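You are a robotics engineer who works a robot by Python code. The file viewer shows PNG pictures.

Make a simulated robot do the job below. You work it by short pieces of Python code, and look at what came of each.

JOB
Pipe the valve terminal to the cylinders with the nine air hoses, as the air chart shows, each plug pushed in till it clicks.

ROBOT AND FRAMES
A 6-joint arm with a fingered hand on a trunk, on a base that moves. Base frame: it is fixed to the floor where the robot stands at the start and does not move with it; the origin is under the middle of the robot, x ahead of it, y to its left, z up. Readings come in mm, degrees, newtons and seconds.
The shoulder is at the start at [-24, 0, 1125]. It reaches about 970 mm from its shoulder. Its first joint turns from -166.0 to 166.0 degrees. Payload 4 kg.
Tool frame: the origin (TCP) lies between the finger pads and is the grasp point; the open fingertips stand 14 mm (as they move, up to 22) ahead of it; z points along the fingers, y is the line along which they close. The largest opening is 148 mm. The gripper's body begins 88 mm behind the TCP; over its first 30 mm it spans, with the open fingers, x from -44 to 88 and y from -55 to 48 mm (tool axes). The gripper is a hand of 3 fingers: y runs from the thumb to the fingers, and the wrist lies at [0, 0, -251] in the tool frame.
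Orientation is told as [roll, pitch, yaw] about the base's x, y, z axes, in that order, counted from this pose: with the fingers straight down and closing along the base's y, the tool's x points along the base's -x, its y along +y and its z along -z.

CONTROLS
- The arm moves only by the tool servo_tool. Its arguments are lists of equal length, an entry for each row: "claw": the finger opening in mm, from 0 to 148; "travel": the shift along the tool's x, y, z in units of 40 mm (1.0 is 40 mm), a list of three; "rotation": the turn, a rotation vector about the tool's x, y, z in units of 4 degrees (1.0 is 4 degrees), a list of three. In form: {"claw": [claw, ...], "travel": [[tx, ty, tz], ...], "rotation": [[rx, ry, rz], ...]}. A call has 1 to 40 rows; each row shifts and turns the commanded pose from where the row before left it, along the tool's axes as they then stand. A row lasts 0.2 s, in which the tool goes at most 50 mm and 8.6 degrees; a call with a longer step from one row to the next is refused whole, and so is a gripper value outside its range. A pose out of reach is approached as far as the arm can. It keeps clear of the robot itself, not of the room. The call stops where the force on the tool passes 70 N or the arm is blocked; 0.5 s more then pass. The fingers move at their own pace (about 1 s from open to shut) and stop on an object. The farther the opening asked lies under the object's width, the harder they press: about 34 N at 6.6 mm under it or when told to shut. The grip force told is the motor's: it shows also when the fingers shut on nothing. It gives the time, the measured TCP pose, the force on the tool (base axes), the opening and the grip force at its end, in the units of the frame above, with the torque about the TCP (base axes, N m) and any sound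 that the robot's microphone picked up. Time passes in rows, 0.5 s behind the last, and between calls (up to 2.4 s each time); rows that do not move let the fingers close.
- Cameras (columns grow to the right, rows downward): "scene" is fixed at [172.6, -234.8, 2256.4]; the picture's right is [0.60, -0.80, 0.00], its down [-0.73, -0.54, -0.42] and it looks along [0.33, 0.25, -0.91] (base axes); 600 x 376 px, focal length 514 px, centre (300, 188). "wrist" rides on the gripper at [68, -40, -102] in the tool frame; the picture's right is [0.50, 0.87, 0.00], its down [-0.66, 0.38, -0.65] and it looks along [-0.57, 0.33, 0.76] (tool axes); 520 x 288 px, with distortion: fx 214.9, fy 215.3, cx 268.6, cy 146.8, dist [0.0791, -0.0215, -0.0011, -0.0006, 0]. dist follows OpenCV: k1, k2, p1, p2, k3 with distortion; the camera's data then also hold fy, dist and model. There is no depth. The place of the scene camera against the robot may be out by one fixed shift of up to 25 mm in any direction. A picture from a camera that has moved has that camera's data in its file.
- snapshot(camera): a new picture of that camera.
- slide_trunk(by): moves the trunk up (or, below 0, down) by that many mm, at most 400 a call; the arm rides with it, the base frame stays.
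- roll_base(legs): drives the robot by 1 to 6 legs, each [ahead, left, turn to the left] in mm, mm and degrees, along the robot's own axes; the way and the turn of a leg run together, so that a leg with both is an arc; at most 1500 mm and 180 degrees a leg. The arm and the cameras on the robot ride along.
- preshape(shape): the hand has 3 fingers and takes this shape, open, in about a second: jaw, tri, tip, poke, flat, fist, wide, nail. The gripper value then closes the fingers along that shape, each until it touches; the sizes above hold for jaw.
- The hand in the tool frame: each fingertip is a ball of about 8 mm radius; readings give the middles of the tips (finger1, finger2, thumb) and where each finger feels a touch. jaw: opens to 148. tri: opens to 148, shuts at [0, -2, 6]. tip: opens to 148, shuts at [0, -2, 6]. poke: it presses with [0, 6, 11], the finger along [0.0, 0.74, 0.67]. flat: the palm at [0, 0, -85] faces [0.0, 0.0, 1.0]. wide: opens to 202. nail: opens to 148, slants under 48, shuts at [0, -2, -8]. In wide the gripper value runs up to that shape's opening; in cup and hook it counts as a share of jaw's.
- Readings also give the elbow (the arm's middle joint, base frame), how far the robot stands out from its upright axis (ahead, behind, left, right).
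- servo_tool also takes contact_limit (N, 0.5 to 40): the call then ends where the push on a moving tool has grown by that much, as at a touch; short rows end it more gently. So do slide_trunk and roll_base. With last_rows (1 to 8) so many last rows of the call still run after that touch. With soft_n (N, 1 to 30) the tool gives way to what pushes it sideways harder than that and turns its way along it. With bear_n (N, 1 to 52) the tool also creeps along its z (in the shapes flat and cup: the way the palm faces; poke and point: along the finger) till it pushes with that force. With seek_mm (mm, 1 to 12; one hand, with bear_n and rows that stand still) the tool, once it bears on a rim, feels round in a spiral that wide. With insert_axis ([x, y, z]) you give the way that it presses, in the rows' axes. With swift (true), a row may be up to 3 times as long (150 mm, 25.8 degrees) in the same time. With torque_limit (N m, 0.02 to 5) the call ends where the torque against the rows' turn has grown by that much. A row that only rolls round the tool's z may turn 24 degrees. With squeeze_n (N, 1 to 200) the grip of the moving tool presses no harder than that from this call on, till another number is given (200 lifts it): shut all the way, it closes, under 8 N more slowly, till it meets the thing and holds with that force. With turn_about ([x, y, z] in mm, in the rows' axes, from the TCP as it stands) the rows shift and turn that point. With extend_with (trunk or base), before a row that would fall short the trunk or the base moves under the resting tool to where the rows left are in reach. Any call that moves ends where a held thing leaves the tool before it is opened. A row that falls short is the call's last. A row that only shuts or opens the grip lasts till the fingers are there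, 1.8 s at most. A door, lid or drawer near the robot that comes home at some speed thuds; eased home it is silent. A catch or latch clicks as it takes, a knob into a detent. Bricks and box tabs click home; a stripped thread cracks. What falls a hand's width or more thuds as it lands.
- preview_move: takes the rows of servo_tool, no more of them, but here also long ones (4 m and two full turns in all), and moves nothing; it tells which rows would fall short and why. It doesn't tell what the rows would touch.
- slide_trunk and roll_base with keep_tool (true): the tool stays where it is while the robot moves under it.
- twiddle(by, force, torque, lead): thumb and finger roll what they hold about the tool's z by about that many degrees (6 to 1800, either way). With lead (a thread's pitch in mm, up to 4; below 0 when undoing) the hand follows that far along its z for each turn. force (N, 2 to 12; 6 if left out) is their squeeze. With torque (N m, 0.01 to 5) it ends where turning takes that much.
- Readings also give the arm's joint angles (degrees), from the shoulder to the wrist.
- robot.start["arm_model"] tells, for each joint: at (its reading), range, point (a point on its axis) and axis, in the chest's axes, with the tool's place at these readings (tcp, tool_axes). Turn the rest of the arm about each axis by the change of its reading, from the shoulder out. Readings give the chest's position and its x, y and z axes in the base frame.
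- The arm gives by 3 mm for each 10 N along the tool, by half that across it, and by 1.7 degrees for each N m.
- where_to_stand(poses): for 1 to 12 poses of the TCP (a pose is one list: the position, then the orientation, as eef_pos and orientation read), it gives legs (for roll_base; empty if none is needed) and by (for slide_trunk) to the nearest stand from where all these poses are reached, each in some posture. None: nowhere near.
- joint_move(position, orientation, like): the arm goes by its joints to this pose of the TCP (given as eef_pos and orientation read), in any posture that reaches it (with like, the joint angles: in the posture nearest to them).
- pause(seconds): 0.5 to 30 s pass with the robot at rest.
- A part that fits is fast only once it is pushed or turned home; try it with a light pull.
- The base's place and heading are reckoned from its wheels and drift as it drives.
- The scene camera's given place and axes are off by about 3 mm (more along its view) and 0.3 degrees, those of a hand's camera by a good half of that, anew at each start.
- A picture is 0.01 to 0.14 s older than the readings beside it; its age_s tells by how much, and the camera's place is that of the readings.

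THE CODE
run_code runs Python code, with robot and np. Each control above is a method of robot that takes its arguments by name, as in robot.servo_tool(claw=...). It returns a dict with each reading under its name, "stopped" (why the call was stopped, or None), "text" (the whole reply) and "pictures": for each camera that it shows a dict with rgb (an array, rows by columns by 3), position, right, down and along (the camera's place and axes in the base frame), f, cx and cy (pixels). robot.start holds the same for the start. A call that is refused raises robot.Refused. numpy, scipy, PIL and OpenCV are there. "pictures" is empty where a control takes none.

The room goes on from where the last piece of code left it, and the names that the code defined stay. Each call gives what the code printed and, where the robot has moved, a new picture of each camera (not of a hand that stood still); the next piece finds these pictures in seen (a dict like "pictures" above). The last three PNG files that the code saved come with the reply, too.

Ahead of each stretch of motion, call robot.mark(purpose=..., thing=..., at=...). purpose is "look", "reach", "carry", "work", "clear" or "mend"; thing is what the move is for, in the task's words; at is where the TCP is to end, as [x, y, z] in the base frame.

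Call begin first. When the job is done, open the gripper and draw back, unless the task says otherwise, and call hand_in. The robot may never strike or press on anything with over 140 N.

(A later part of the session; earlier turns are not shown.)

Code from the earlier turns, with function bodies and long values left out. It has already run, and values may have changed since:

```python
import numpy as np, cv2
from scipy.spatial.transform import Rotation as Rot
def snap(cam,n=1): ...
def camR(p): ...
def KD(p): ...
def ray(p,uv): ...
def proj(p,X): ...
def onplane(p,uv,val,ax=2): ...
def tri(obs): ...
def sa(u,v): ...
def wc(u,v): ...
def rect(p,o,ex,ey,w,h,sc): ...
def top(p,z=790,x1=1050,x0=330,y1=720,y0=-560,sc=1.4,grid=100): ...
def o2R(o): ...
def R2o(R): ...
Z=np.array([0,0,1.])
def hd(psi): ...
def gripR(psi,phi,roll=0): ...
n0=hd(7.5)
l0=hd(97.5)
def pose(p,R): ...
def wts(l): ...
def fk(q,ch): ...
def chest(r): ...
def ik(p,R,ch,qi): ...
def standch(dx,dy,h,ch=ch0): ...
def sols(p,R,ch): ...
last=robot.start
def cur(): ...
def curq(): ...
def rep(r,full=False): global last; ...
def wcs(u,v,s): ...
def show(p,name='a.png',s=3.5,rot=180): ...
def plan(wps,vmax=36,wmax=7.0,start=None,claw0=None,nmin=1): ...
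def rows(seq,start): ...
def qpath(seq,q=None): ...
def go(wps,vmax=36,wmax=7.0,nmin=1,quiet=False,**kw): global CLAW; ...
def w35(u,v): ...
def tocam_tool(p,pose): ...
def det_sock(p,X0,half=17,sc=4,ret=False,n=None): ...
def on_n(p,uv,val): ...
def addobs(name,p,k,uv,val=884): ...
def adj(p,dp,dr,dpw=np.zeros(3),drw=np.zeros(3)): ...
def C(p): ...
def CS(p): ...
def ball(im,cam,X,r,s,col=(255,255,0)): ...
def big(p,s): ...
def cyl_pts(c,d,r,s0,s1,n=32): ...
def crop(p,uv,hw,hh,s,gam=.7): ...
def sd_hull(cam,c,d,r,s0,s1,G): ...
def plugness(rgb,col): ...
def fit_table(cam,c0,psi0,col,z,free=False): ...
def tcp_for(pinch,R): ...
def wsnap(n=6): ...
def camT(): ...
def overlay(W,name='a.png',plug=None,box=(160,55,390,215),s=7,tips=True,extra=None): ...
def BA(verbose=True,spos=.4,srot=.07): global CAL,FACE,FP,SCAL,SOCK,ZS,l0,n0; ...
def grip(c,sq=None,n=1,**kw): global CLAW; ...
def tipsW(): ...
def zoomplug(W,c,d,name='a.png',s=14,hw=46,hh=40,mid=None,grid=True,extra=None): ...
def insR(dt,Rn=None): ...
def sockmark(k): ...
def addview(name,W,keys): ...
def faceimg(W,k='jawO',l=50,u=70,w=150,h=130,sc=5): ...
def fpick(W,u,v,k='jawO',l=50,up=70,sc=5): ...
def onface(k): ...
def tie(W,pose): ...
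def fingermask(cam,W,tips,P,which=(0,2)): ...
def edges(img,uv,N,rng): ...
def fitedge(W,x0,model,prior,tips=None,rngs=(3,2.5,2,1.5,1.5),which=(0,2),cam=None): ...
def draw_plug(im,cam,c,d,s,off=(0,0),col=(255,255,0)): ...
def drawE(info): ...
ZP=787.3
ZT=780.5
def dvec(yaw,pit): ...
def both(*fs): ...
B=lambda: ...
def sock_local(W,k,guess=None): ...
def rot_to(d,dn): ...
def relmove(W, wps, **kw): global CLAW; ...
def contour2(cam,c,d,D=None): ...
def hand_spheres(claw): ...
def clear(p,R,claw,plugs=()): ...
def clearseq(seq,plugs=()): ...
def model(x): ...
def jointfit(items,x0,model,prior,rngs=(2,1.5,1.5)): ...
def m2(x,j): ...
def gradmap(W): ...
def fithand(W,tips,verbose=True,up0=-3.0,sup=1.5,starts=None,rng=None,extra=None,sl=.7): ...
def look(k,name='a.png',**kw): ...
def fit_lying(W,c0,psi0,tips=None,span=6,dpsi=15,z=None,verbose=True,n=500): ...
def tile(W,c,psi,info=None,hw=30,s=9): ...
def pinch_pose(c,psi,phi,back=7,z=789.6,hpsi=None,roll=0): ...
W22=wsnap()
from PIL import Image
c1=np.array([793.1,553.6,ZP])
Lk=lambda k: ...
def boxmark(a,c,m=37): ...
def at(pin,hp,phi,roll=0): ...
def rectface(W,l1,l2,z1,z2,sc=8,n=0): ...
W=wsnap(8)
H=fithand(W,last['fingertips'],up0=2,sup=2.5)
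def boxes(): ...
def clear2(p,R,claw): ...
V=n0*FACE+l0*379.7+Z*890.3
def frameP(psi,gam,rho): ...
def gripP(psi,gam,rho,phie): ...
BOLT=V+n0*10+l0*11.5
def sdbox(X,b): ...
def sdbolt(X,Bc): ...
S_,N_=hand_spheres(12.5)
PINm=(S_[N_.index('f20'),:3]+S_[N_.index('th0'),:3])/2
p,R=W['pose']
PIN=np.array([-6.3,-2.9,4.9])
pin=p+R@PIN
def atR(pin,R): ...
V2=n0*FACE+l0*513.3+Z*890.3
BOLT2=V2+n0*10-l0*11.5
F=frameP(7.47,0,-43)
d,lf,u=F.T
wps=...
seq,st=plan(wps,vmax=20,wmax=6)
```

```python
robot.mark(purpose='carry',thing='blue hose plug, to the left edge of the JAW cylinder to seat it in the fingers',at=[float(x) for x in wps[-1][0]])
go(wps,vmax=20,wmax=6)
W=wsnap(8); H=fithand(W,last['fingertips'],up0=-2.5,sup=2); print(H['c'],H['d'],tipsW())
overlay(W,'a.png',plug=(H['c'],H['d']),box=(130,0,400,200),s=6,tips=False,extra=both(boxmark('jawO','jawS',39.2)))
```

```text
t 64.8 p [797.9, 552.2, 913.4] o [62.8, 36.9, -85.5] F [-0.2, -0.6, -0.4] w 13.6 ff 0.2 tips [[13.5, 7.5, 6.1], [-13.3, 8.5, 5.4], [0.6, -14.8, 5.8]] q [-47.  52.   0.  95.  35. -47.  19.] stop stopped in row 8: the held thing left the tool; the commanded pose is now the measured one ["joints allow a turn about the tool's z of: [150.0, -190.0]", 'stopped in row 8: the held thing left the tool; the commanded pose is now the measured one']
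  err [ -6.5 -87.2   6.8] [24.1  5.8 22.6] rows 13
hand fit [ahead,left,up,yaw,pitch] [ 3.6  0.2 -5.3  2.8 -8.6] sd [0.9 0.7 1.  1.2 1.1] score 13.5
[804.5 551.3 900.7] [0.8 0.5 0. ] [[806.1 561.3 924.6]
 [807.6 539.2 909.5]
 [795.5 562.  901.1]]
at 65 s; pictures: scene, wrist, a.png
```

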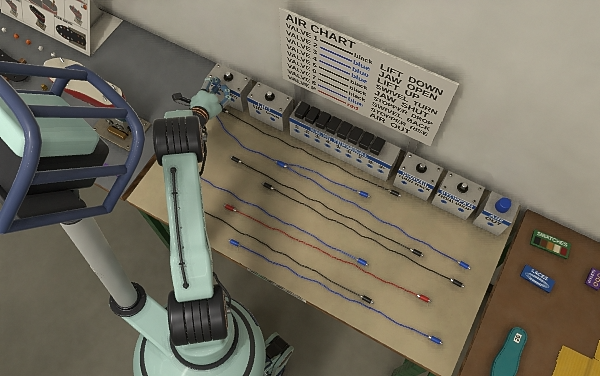

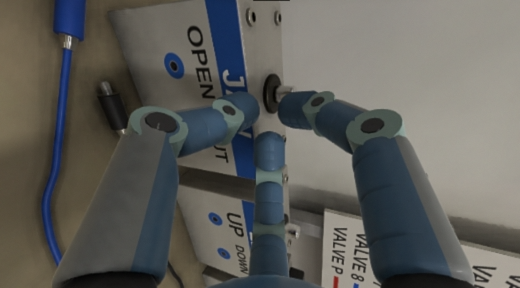

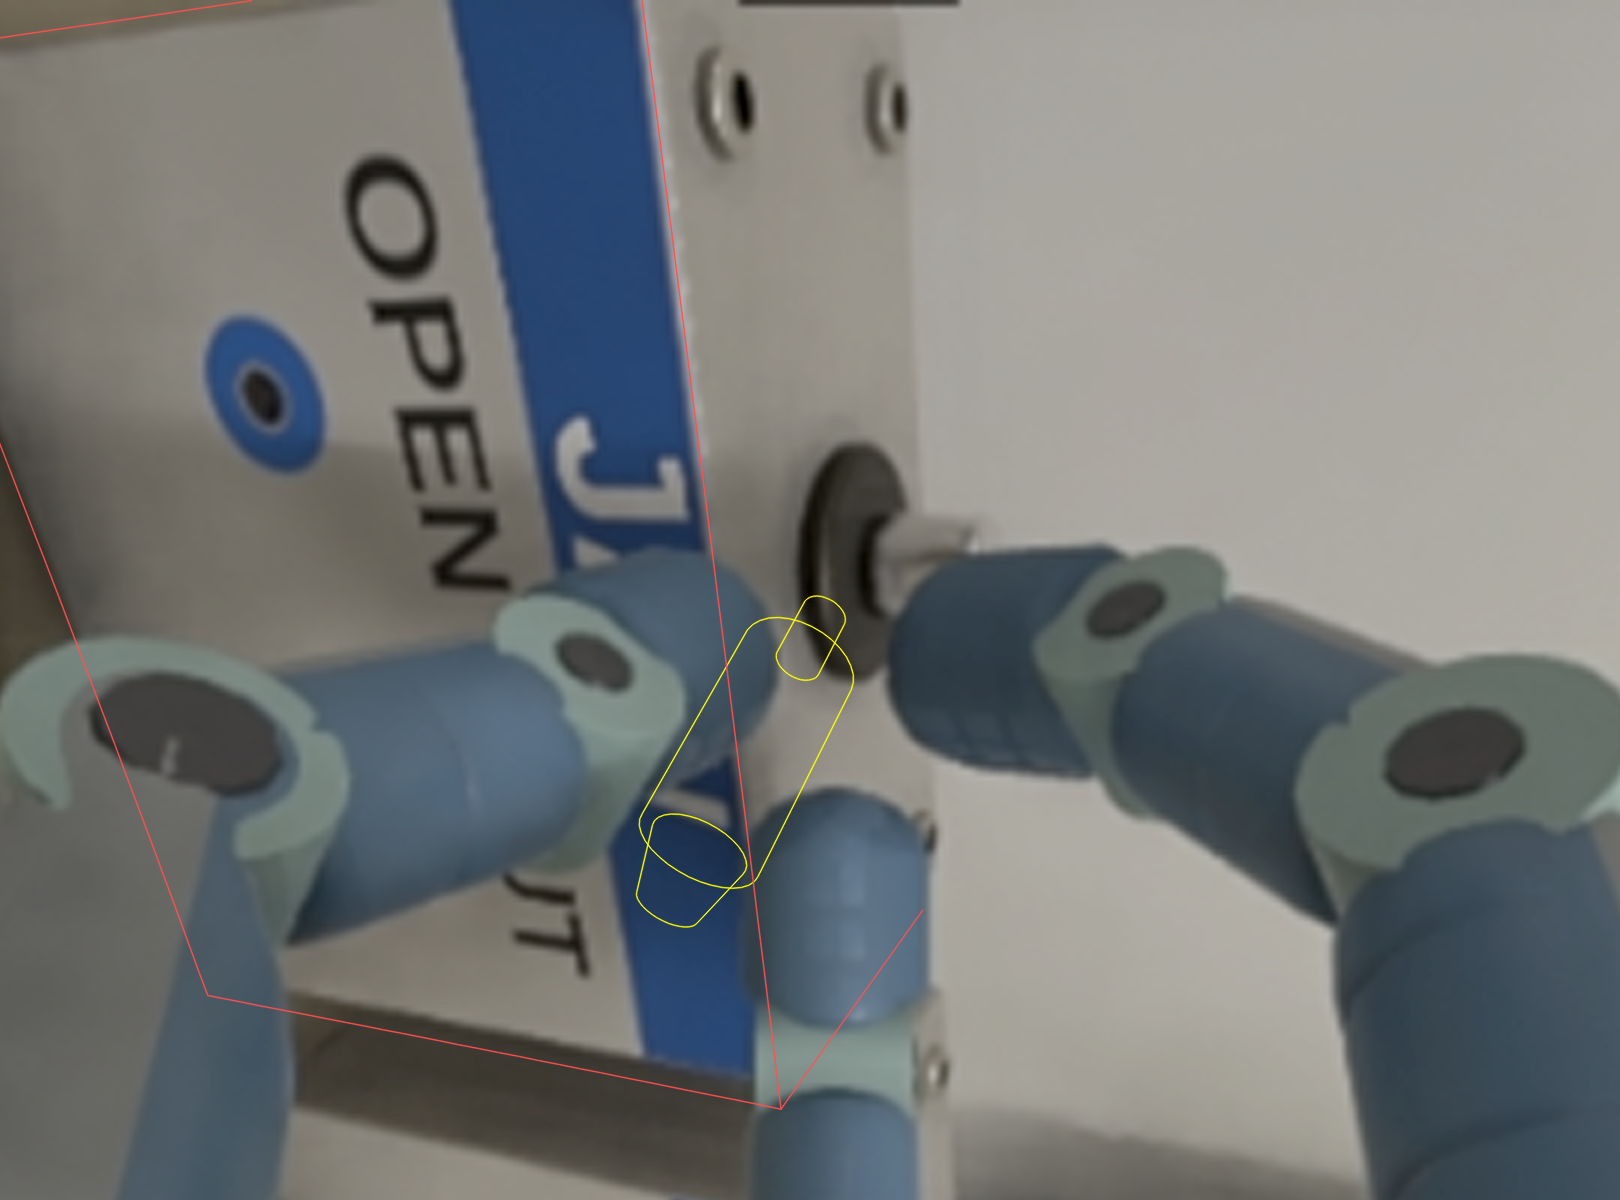

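```python
print(last['text'])
S=snap('scene',4); im=top(CS(S),sc=1.3); (Image.fromarray(im) if isinstance(im,np.ndarray) else im).save('s.png')
im=top(C(W),z=787,x1=860,x0=660,y1=680,y0=400,sc=5,grid=20); (Image.fromarray(im) if isinstance(im,np.ndarray) else im).save('a.png')
```

```text
time_s: 64.8
eef_pos: [797.9, 552.2, 913.4]
orientation: [62.8, 36.9, -85.5]
contact_force: [-0.2, -0.6, -0.4]
wrist_torque: [-0.02, 0.02, 0.02]
gripper_width: 13.6
finger_force: 0.2
shape: jaw
fingertips: [[13.5, 7.5, 6.1], [-13.3, 8.5, 5.4], [0.6, -14.8, 5.8]]
joint angles: [-46.6, 52.4, 0.0, 94.9, 34.8, -47.0, 18.6]
elbow: [465.6, 310.2, 1294.4]
joints allow a turn about the tool's z of: [150.0, -190.0]
trunk travel left (down, up): [-275.0, 42.0]
robot x, y, heading: [246.7, 79.1, -0.3]
stands out: [572.0, 278.0, 540.0, 260.0]
chest position: [190.4, 75.9, 1130.6]
chest axes: [[0.9912, -0.004, -0.1323], [0.0041, 1.0, 0.0003], [0.1323, -0.0008, 0.9912]]
stopped in row 8: the held thing left the tool; the commanded pose is now the measured one
at 65 s; pictures: s.png, a.png
```

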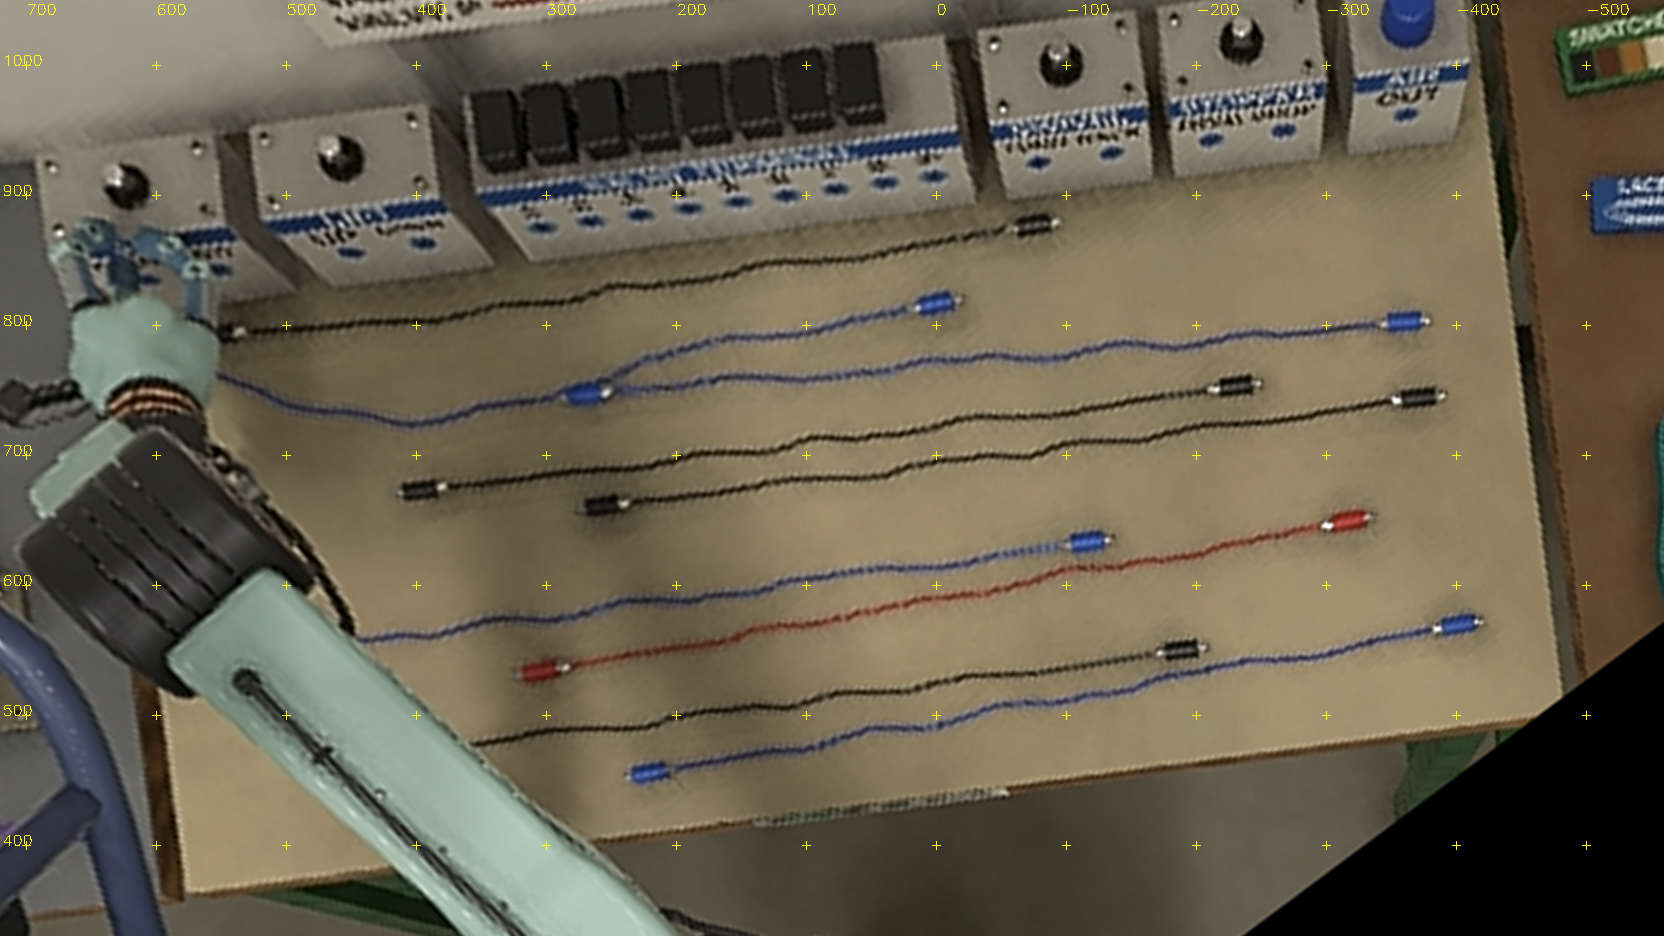

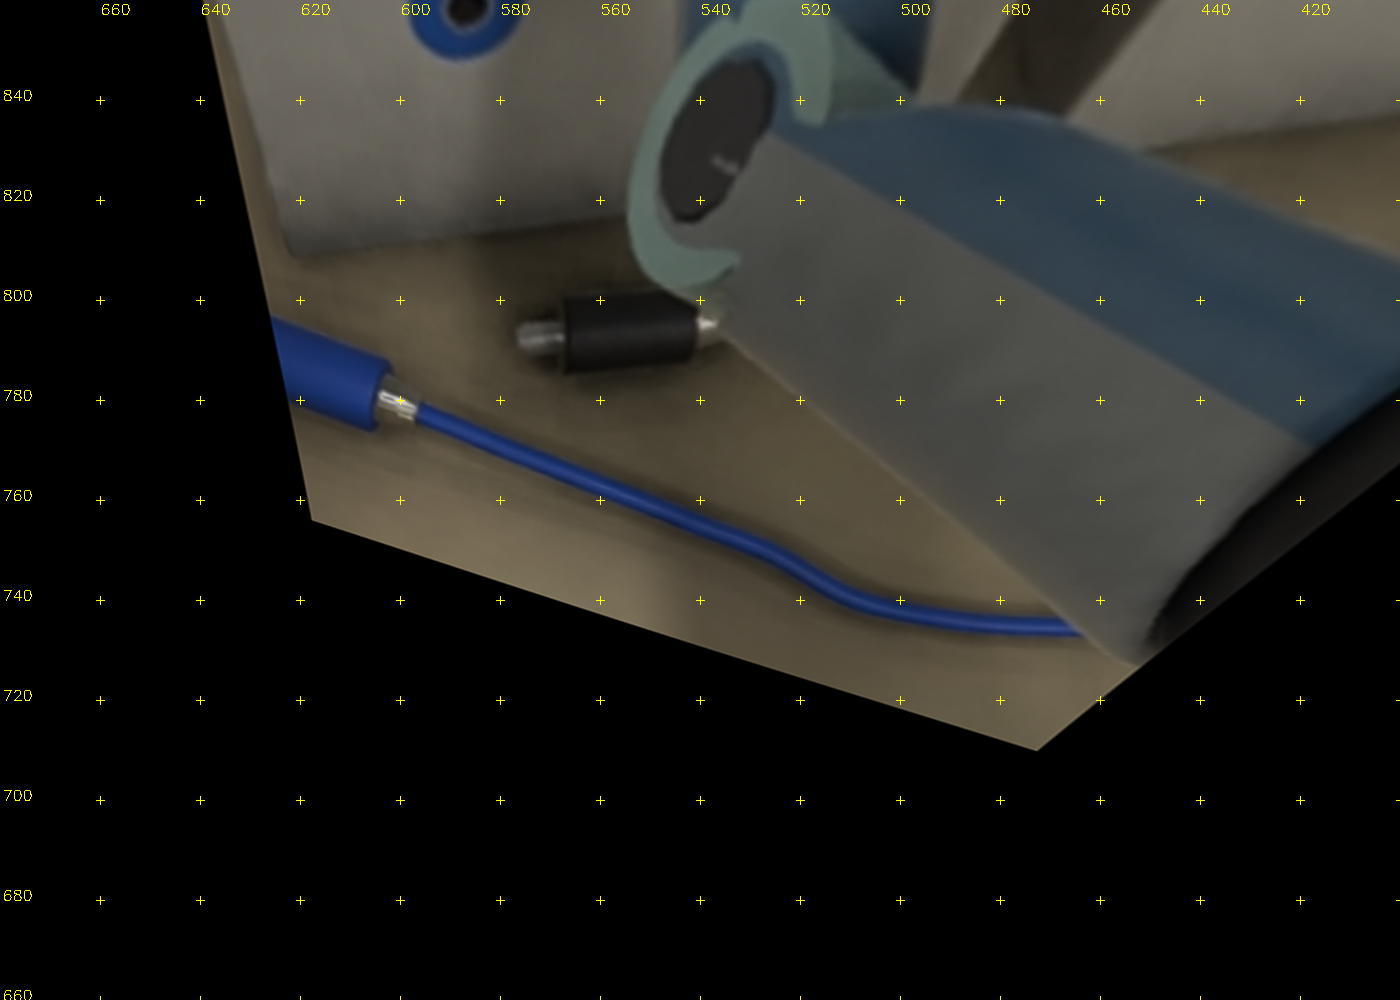

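```python
Wd=W
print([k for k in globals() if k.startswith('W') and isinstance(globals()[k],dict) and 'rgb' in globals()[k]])
def rectbench(cam,n1,n0_,l1,l0_,z,sc=5,step=20):
    im=rect(cam,n0*(FACE+n1)+l0*l1+Z*z,-l0,-n0,l1-l0_,n1-n0_,sc); im=np.clip((im/255.)**.7*255,0,255).astype(np.uint8).copy()
    for l in range(int(np.ceil(l0_/step))*step,int(l1),step):
        cv2.putText(im,str(l),(int((l1-l)*sc)-14,12),0,.4,(255,255,0),1)
        for n in range(int(np.ceil(n0_/step))*step,int(n1),step): cv2.drawMarker(im,(int((l1-l)*sc),int((n1-n)*sc)),(255,255,0),0,5,1)
    for n in range(int(np.ceil(n0_/step))*step,int(n1),step): cv2.putText(im,str(n),(2,int((n1-n)*sc)+4),0,.4,(255,255,0),1)
    return im
Image.fromarray(rectbench(C(W22),120,-120,700,440,ZT,5)).save('a.png')
Image.fromarray(rectbench(CS(S),200,-560,900,400,ZT,1.6,50)).save('b.png')
print(C(W22)['position']@B()-[FACE,0,0],CS(S)['position']@B()-[FACE,0,0])
```

```text
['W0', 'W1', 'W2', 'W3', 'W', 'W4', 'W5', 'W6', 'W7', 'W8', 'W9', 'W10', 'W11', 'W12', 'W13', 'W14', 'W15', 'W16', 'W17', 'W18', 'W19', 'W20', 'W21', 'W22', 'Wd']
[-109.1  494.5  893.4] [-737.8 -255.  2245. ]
at 65 s; pictures: a.png, b.png
```

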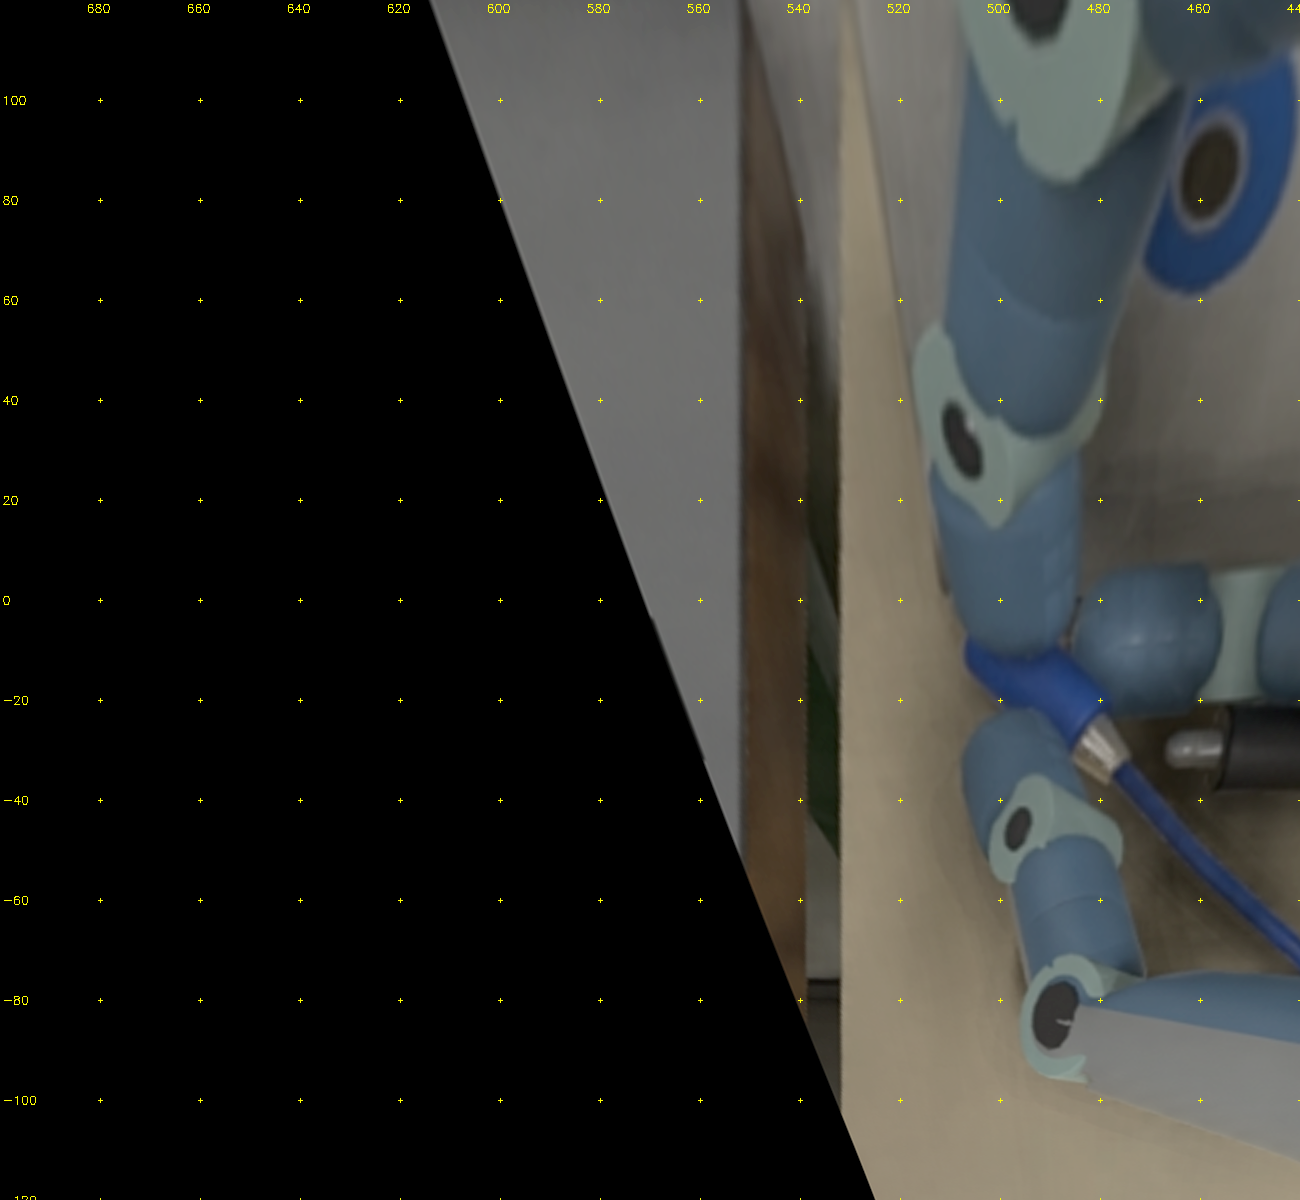

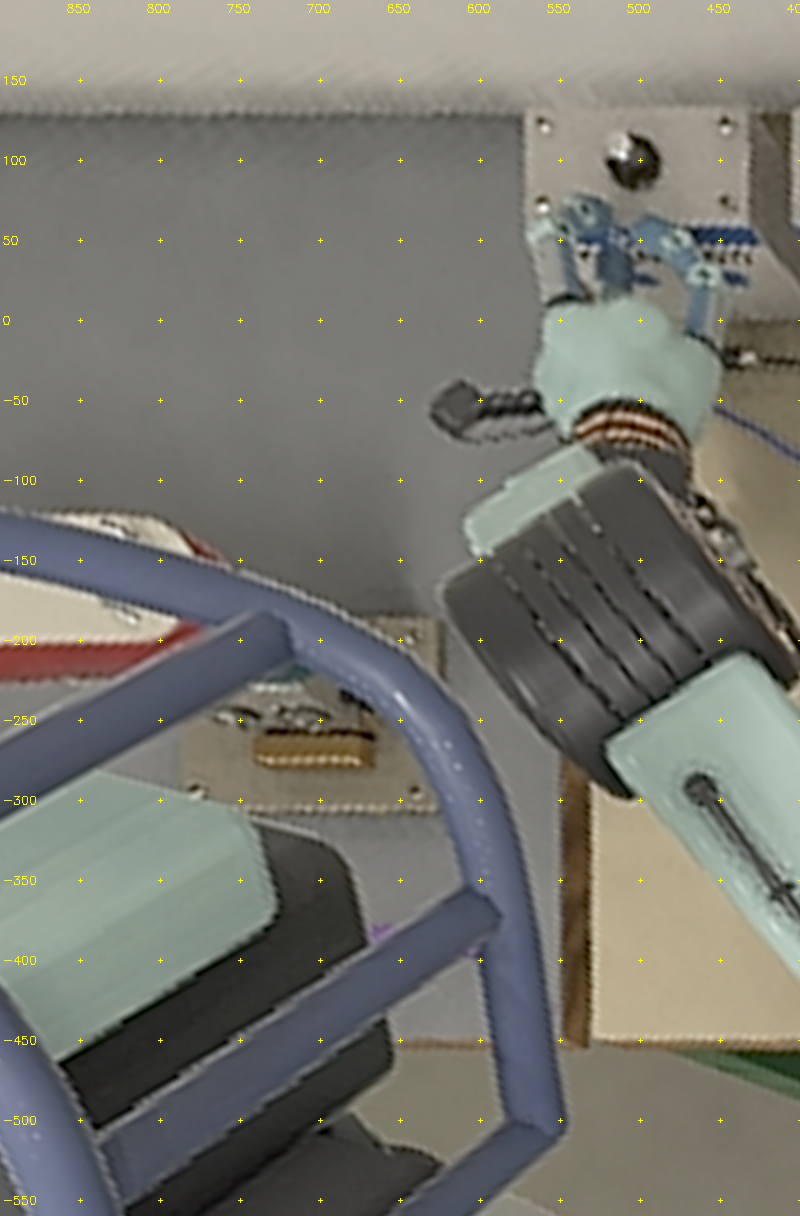

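```python
cam=C(Wd)
c1,psi1,inf=fit_lying(Wd,c1,95.2,None,span=3,dpsi=6)
c2=np.array([784.5,617.5,ZP]); psi2=70.
P,Rg=pinch_pose(c2,psi2,50,back=6,z=810,hpsi=64)
p,R=cur()
wps=[(np.array([776,590,880.]),gripR(48,58,-8),20),(P,Rg,22)]
seq,st=plan(wps,vmax=30,wmax=7); print(clearseq(seq,[(c1,hd(psi1)),(c2,hd(psi2))]),len(seq)); print(qpath(seq)[0].round())
print(clear(*pinch_pose(c2,psi2,50,back=6,z=788.5,hpsi=64),22,[(c1,hd(psi1)),(c2,hd(psi2))]))
```

```text
lying [793.7 554.9  95.6] sd [0.1 0.1 0.4] score 44.3 from face 27.1
{'table': (20.4, 'th0', 7), 'box': (8.3, 'f21', 7), 'p0': (17.6, 'f22', 7), 'p1': (12.3, 'f20', 7)} 8
[[-46.  52.  95.  32. -44.  21.]
 [-45.  51.  95.  24. -38.  26.]
 [-44.  52.  94.  15. -33.  33.]
 [-42.  53.  92.   2. -28.  44.]
 [-40.  55.  88. -14. -23.  57.]
 [-38.  58.  82. -38. -19.  77.]
 [-37.  60.  77. -58. -19.  95.]
 [-37.  62.  75. -67. -19. 103.]]
{'table': (np.float64(-1.1), 'th0'), 'box': (np.float64(8.3), 'f21'), 'p0': (np.float64(-2.2), 'f22'), 'p1': (np.float64(1.1), 'f20')}
at 65 s; pictures: none, as the robot has not moved
```

```python
robot.mark(purpose='mend',thing='blue hose plug that fell on the bench',at=[float(x) for x in P])
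go(wps,vmax=24,wmax=6)
W=wsnap(8); W23=W
c2,psi2,inf2=fit_lying(W,c2,psi2,last['fingertips'],span=6,dpsi=10)
overlay(W,'a.png',plug=(c2,hd(psi2)),box=(130,30,400,230),s=6,tips=False,extra=both(drawE(inf2),lambda im,cam,s:draw_plug(im,cam,c1,hd(psi1),s)))
```

```text
t 67.0 p [780.4, 613.3, 821.0] o [31.1, 42.0, -73.8] F [0.1, 0.8, -0.3] w 20.1 ff 0.0 tips [[16.4, 8.7, 5.1], [-15.8, 8.7, 6.0], [0.2, -19.4, 6.0]] q [-37.  61.   0.  76. -65. -20. 102.] stop None ["joints allow a turn about the tool's z of: [70.0, -270.0]"]
  err [-2.5  0.5  0.4] [ 0.5 -0.1  0.1] rows 9
lying [784.6 614.8  69.1] sd [0.1 0.1 0.5] score 40.0 from face 28.4
at 67 s; pictures: scene, wrist, a.png
```

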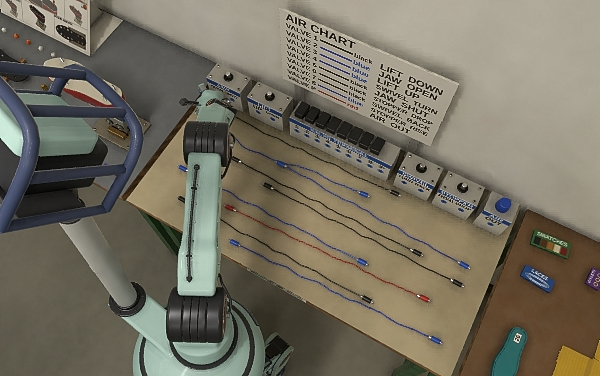

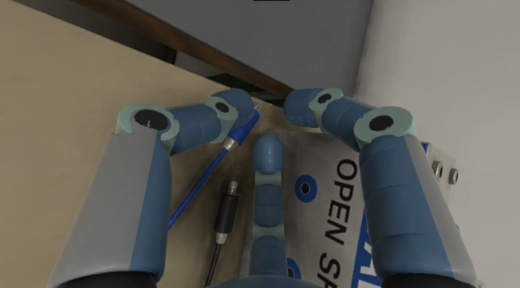

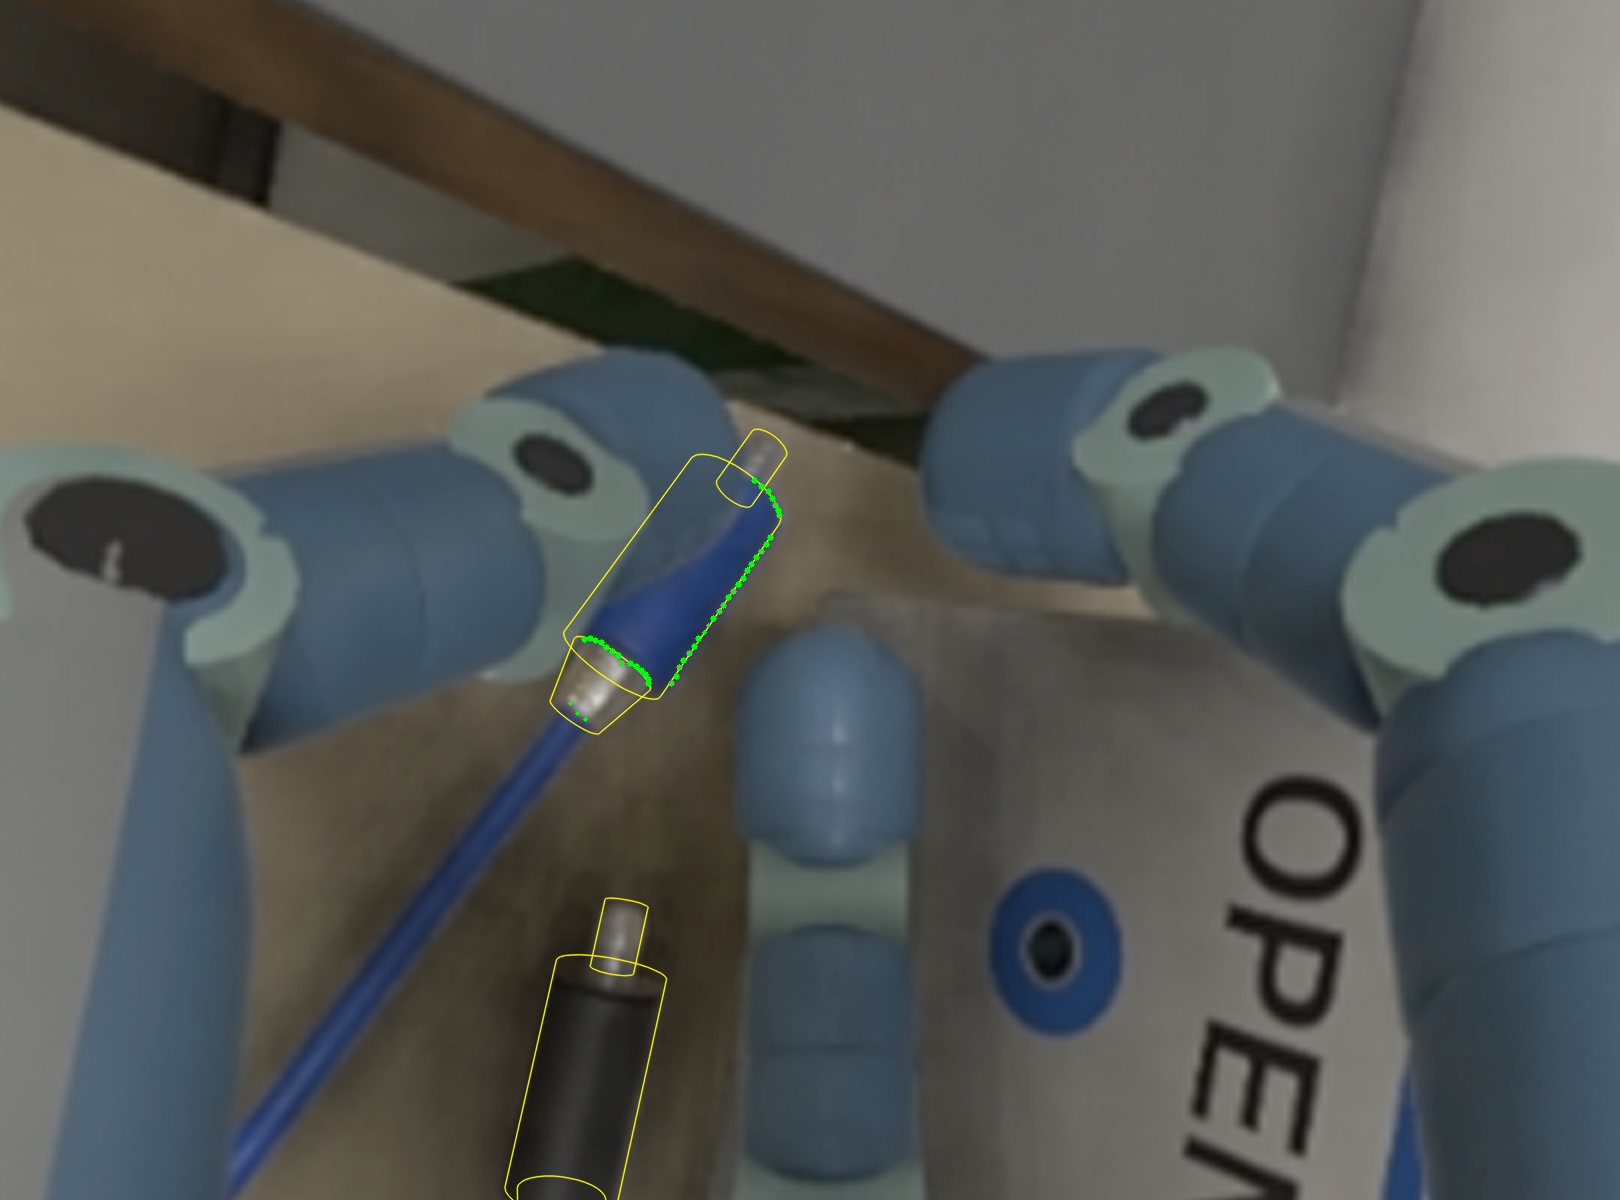

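```python
for hp,phi,ro in [(66,46,0),(68,47,0),(69,48,0),(69,48,-3)]:
    print(hp,phi,ro,clear(*pinch_pose(c2,psi2,phi,back=6,z=788.5,hpsi=hp,roll=ro),21,[(c1,hd(psi1)),(c2,hd(psi2))]))
P,Rg=pinch_pose(c2,psi2,47,back=6,z=786.8,hpsi=68)
robot.mark(purpose='reach',thing='blue hose plug',at=[float(x) for x in P])
relmove(W,[(P,Rg,21)],vmax=7,wmax=3)
print(last['text']); print(tipsW())
```

```text
66 46 0 {'table': (np.float64(-0.9), 'th0'), 'box': (np.float64(6.5), 'f23'), 'p0': (np.float64(-0.1), 'f22'), 'p1': (np.float64(0.8), 'f20')}
68 47 0 {'table': (np.float64(-0.9), 'th0'), 'box': (np.float64(4.5), 'f23'), 'p0': (np.float64(0.2), 'f22'), 'p1': (np.float64(0.8), 'f20')}
69 48 0 {'table': (np.float64(-0.9), 'th0'), 'box': (np.float64(3.6), 'f23'), 'p0': (np.float64(0.1), 'f22'), 'p1': (np.float64(0.8), 'f20')}
69 48 -3 {'table': (np.float64(-1.8), 'th0'), 'box': (np.float64(4.6), 'f23'), 'p0': (np.float64(1.2), 'f22'), 'p1': (np.float64(0.8), 'th0')}
t 68.2 p [783.6, 610.9, 800.3] o [27.8, 39.4, -71.8] F [-1.9, 1.5, 4.2] w 20.2 ff 0.0 tips [[16.4, 8.7, 5.1], [-15.8, 8.7, 6.0], [-0.7, -16.8, 5.5]] q [-36.  65.   0.  70. -88. -20. 120.] stop None ['touch: [-, [-18.1, 4.9, 15.2], [-5.0, -19.2, 14.9]]', "joints allow a turn about the tool's z of: [50.0, -290.0]"]
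time_s: 68.2
eef_pos: [783.6, 610.9, 800.3]
orientation: [27.8, 39.4, -71.8]
contact_force: [-1.9, 1.5, 4.2]
wrist_torque: [0.04, 0.09, 0.01]
gripper_width: 20.2
finger_force: 0.0
shape: jaw
fingertips: [[16.4, 8.7, 5.1], [-15.8, 8.7, 6.0], [-0.7, -16.8, 5.5]]
touch: [-, [-18.1, 4.9, 15.2], [-5.0, -19.2, 14.9]]
joint angles: [-35.6, 64.7, 0.0, 69.5, -87.6, -20.4, 120.4]
elbow: [522.0, 280.5, 1215.7]
joints allow a turn about the tool's z of: [50.0, -290.0]
trunk travel left (down, up): [-275.0, 42.0]
robot x, y, heading: [246.6, 79.3, -0.3]
stands out: [575.0, 278.0, 567.0, 260.0]
chest position: [189.8, 76.1, 1130.5]
chest axes: [[0.9913, -0.0039, -0.1317], [0.004, 1.0, 0.0003], [0.1317, -0.0008, 0.9913]]
[[789.1 626.4 810.4]
 [797.1 603.3 789.3]
 [769.6 614.2 790. ]]
at 68 s; pictures: scene, wrist
```

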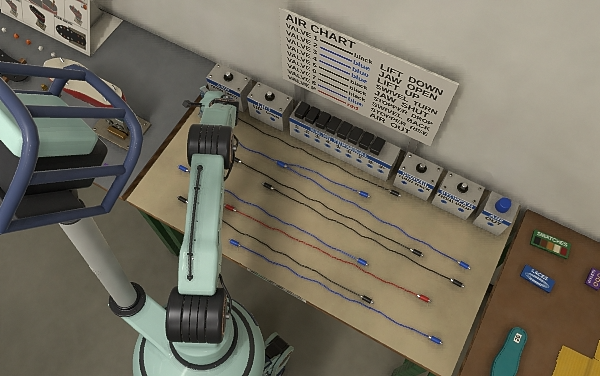

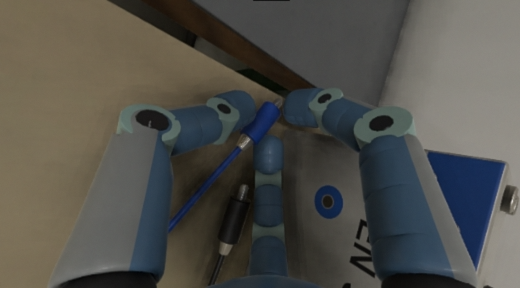

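```python
robot.mark(purpose='reach',thing='blue hose plug',at=[float(x) for x in cur()[0]])
p,R=cur(); dz=R.T@np.array([0,0,-1.5])/40
r=robot.servo_tool(claw=[14,14],travel=[[0,0,0],[float(x) for x in dz]],rotation=[[0,0,0]]*2,squeeze_n=5); CLAW=14; rep(r)
W=wsnap(8); W24=W; H=fithand(W,last['fingertips'],up0=-2.5,sup=1.2); print(H['c'],H['d'],tipsW())
Image.fromarray(rectbench(C(W23),10,-110,530,330,ZT+2,7,10)).save('a.png')
zoomplug(W,H['c'],H['d'],'b.png',s=10,hw=36,hh=44,extra=drawE(H['info']))
```

```text
t 69.1 p [783.4, 610.7, 797.3] o [27.8, 39.4, -71.8] F [-0.7, 0.2, 3.3] w 17.8 ff 5.0 tips [[7.7, 4.5, 2.9], [-11.8, 8.8, 5.8], [0.4, -14.0, 3.7]] q [-36.  65.   0.  69. -88. -20. 121.] stop None ['touch: [-, [-10.2, 2.2, 6.0], [-4.0, -12.3, 9.7]]', "joints allow a turn about the tool's z of: [50.0, -290.0]"]
hand fit [ahead,left,up,yaw,pitch] [ 5.   0.2 -2.4  3.3  8.8] sd [0.4 0.5 0.7 0.9 1.1] score 27.3
[785.2 614.5 787.4] [0.3 0.9 0. ] [[786.5 618.3 801.8]
 [796.  605.9 789. ]
 [771.2 613.6 790. ]]
crop off (226, 78) scale 10
at 69 s; pictures: scene, wrist, a.png, b.png
```

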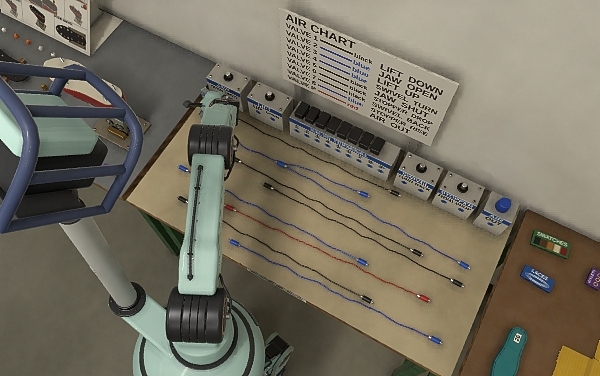

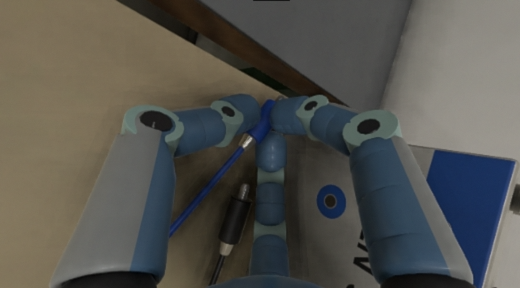

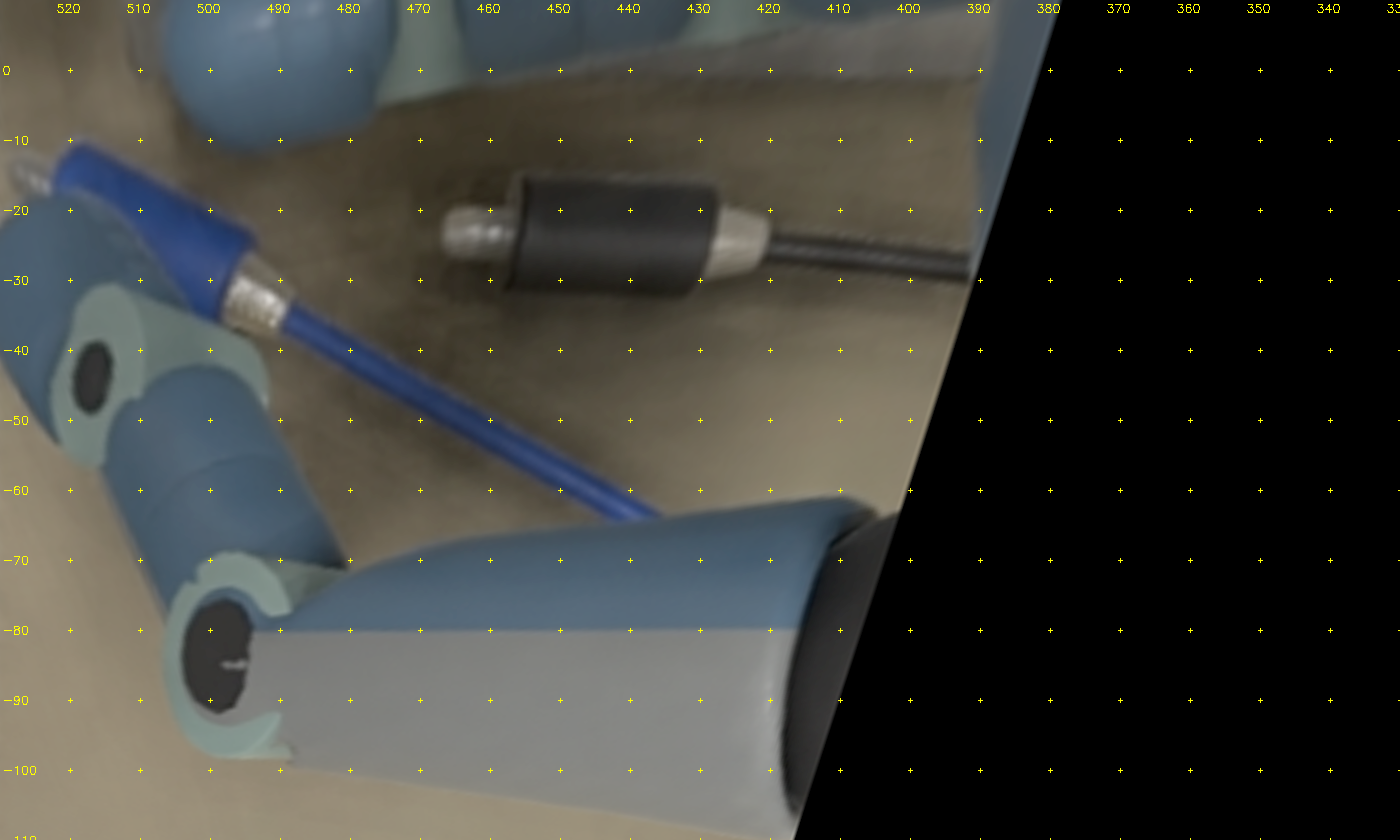

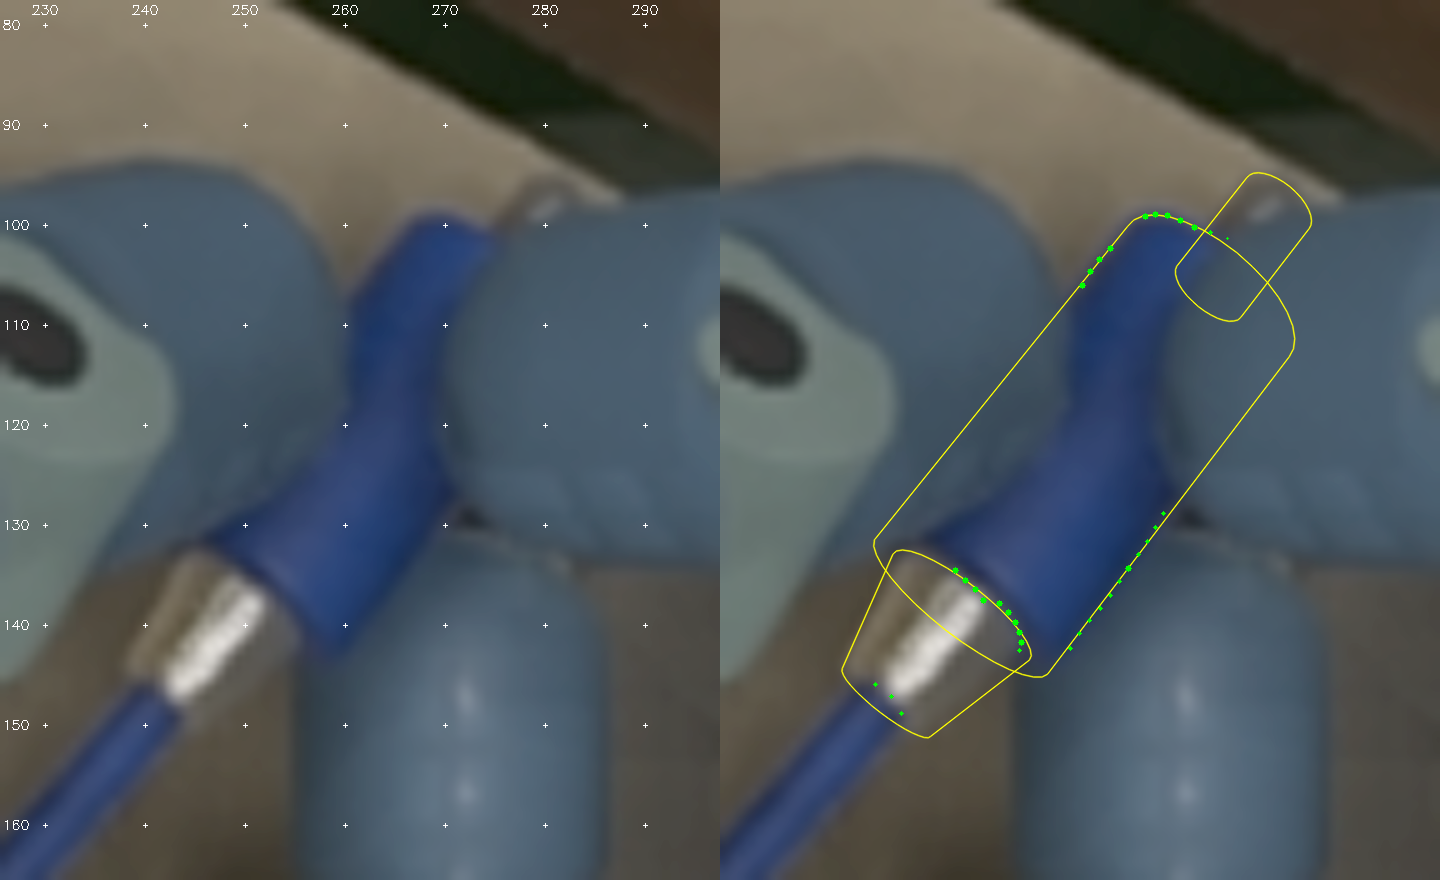

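```python
NL=lambda n,l,z: n0*(FACE+n)+l0*l+Z*z
nlz=lambda X: np.asarray(X)@B()-[FACE,0,0]
p,R=W['pose']; tp=np.array(last['fingertips']); PIN=(tp[1]+tp[2])/2; pin=p+R@PIN; print(nlz(pin))
wps=[atR(pin+Z*10-hd(69)*2,R),atR(NL(-38,475,809),gripR(66,49)),atR(NL(-37,420,808),gripR(64,51)),atR(NL(-32,374,799),gripR(62,52))]
seq,st=plan(wps,vmax=14,wmax=4); print(clearseq(seq,[(c1,hd(psi1))]),len(seq))
robot.mark(purpose='carry',thing='blue hose plug, onto the black hose to seat it in the fingers',at=[float(x) for x in wps[-1][0]])
go(wps,vmax=14,wmax=4,squeeze_n=4.5)
W=wsnap(8); W25=W; H=fithand(W,last['fingertips'],up0=-2.5,sup=1.2); print(nlz(H['c']),H['d']@B(),nlz(tipsW()))
Image.fromarray(rectbench(C(W),10,-110,480,280,ZT+2,7,10)).save('a.png')
zoomplug(W,H['c'],H['d'],'b.png',s=10,hw=36,hh=44,extra=drawE(H['info']))
```

```text
[-29.8 502.6 789.7]
{'table': (5.9, 'f20', 0), 'box': (5.4, 'f23', 0), 'p0': (4.3, 'f20', 5)} 12
t 71.9 p [797.9, 481.3, 805.2] o [32.9, 42.6, -74.6] F [0.8, 0.1, -0.1] w 15.6 ff 3.3 tips [[9.5, 5.1, 3.5], [-12.5, 8.5, 5.8], [-0.2, -14.9, 5.4]] q [-25.  57.   0.  90. -57. -32.  84.] stop None ['touch: [-, [-11.4, 2.1, 7.0], [-3.7, -9.8, 6.2]]', "joints allow a turn about the tool's z of: [80.0, -250.0]"]
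  err [ 0.  -1.  -1.6] [-0.4 -0.3  0. ] rows 12
hand fit [ahead,left,up,yaw,pitch] [ 5.4  0.2 -3.3 -1.2  9.1] sd [0.4 0.5 0.8 0.9 1.1] score 28.0
[-28.1 378.7 793. ] [0.6 0.8 0.1] [[-27.4 381.4 811.5]
 [-21.1 365.9 796.6]
 [-43.2 380.5 795.8]]
crop off (225, 78) scale 10
at 72 s; pictures: scene, wrist, a.png, b.png
```

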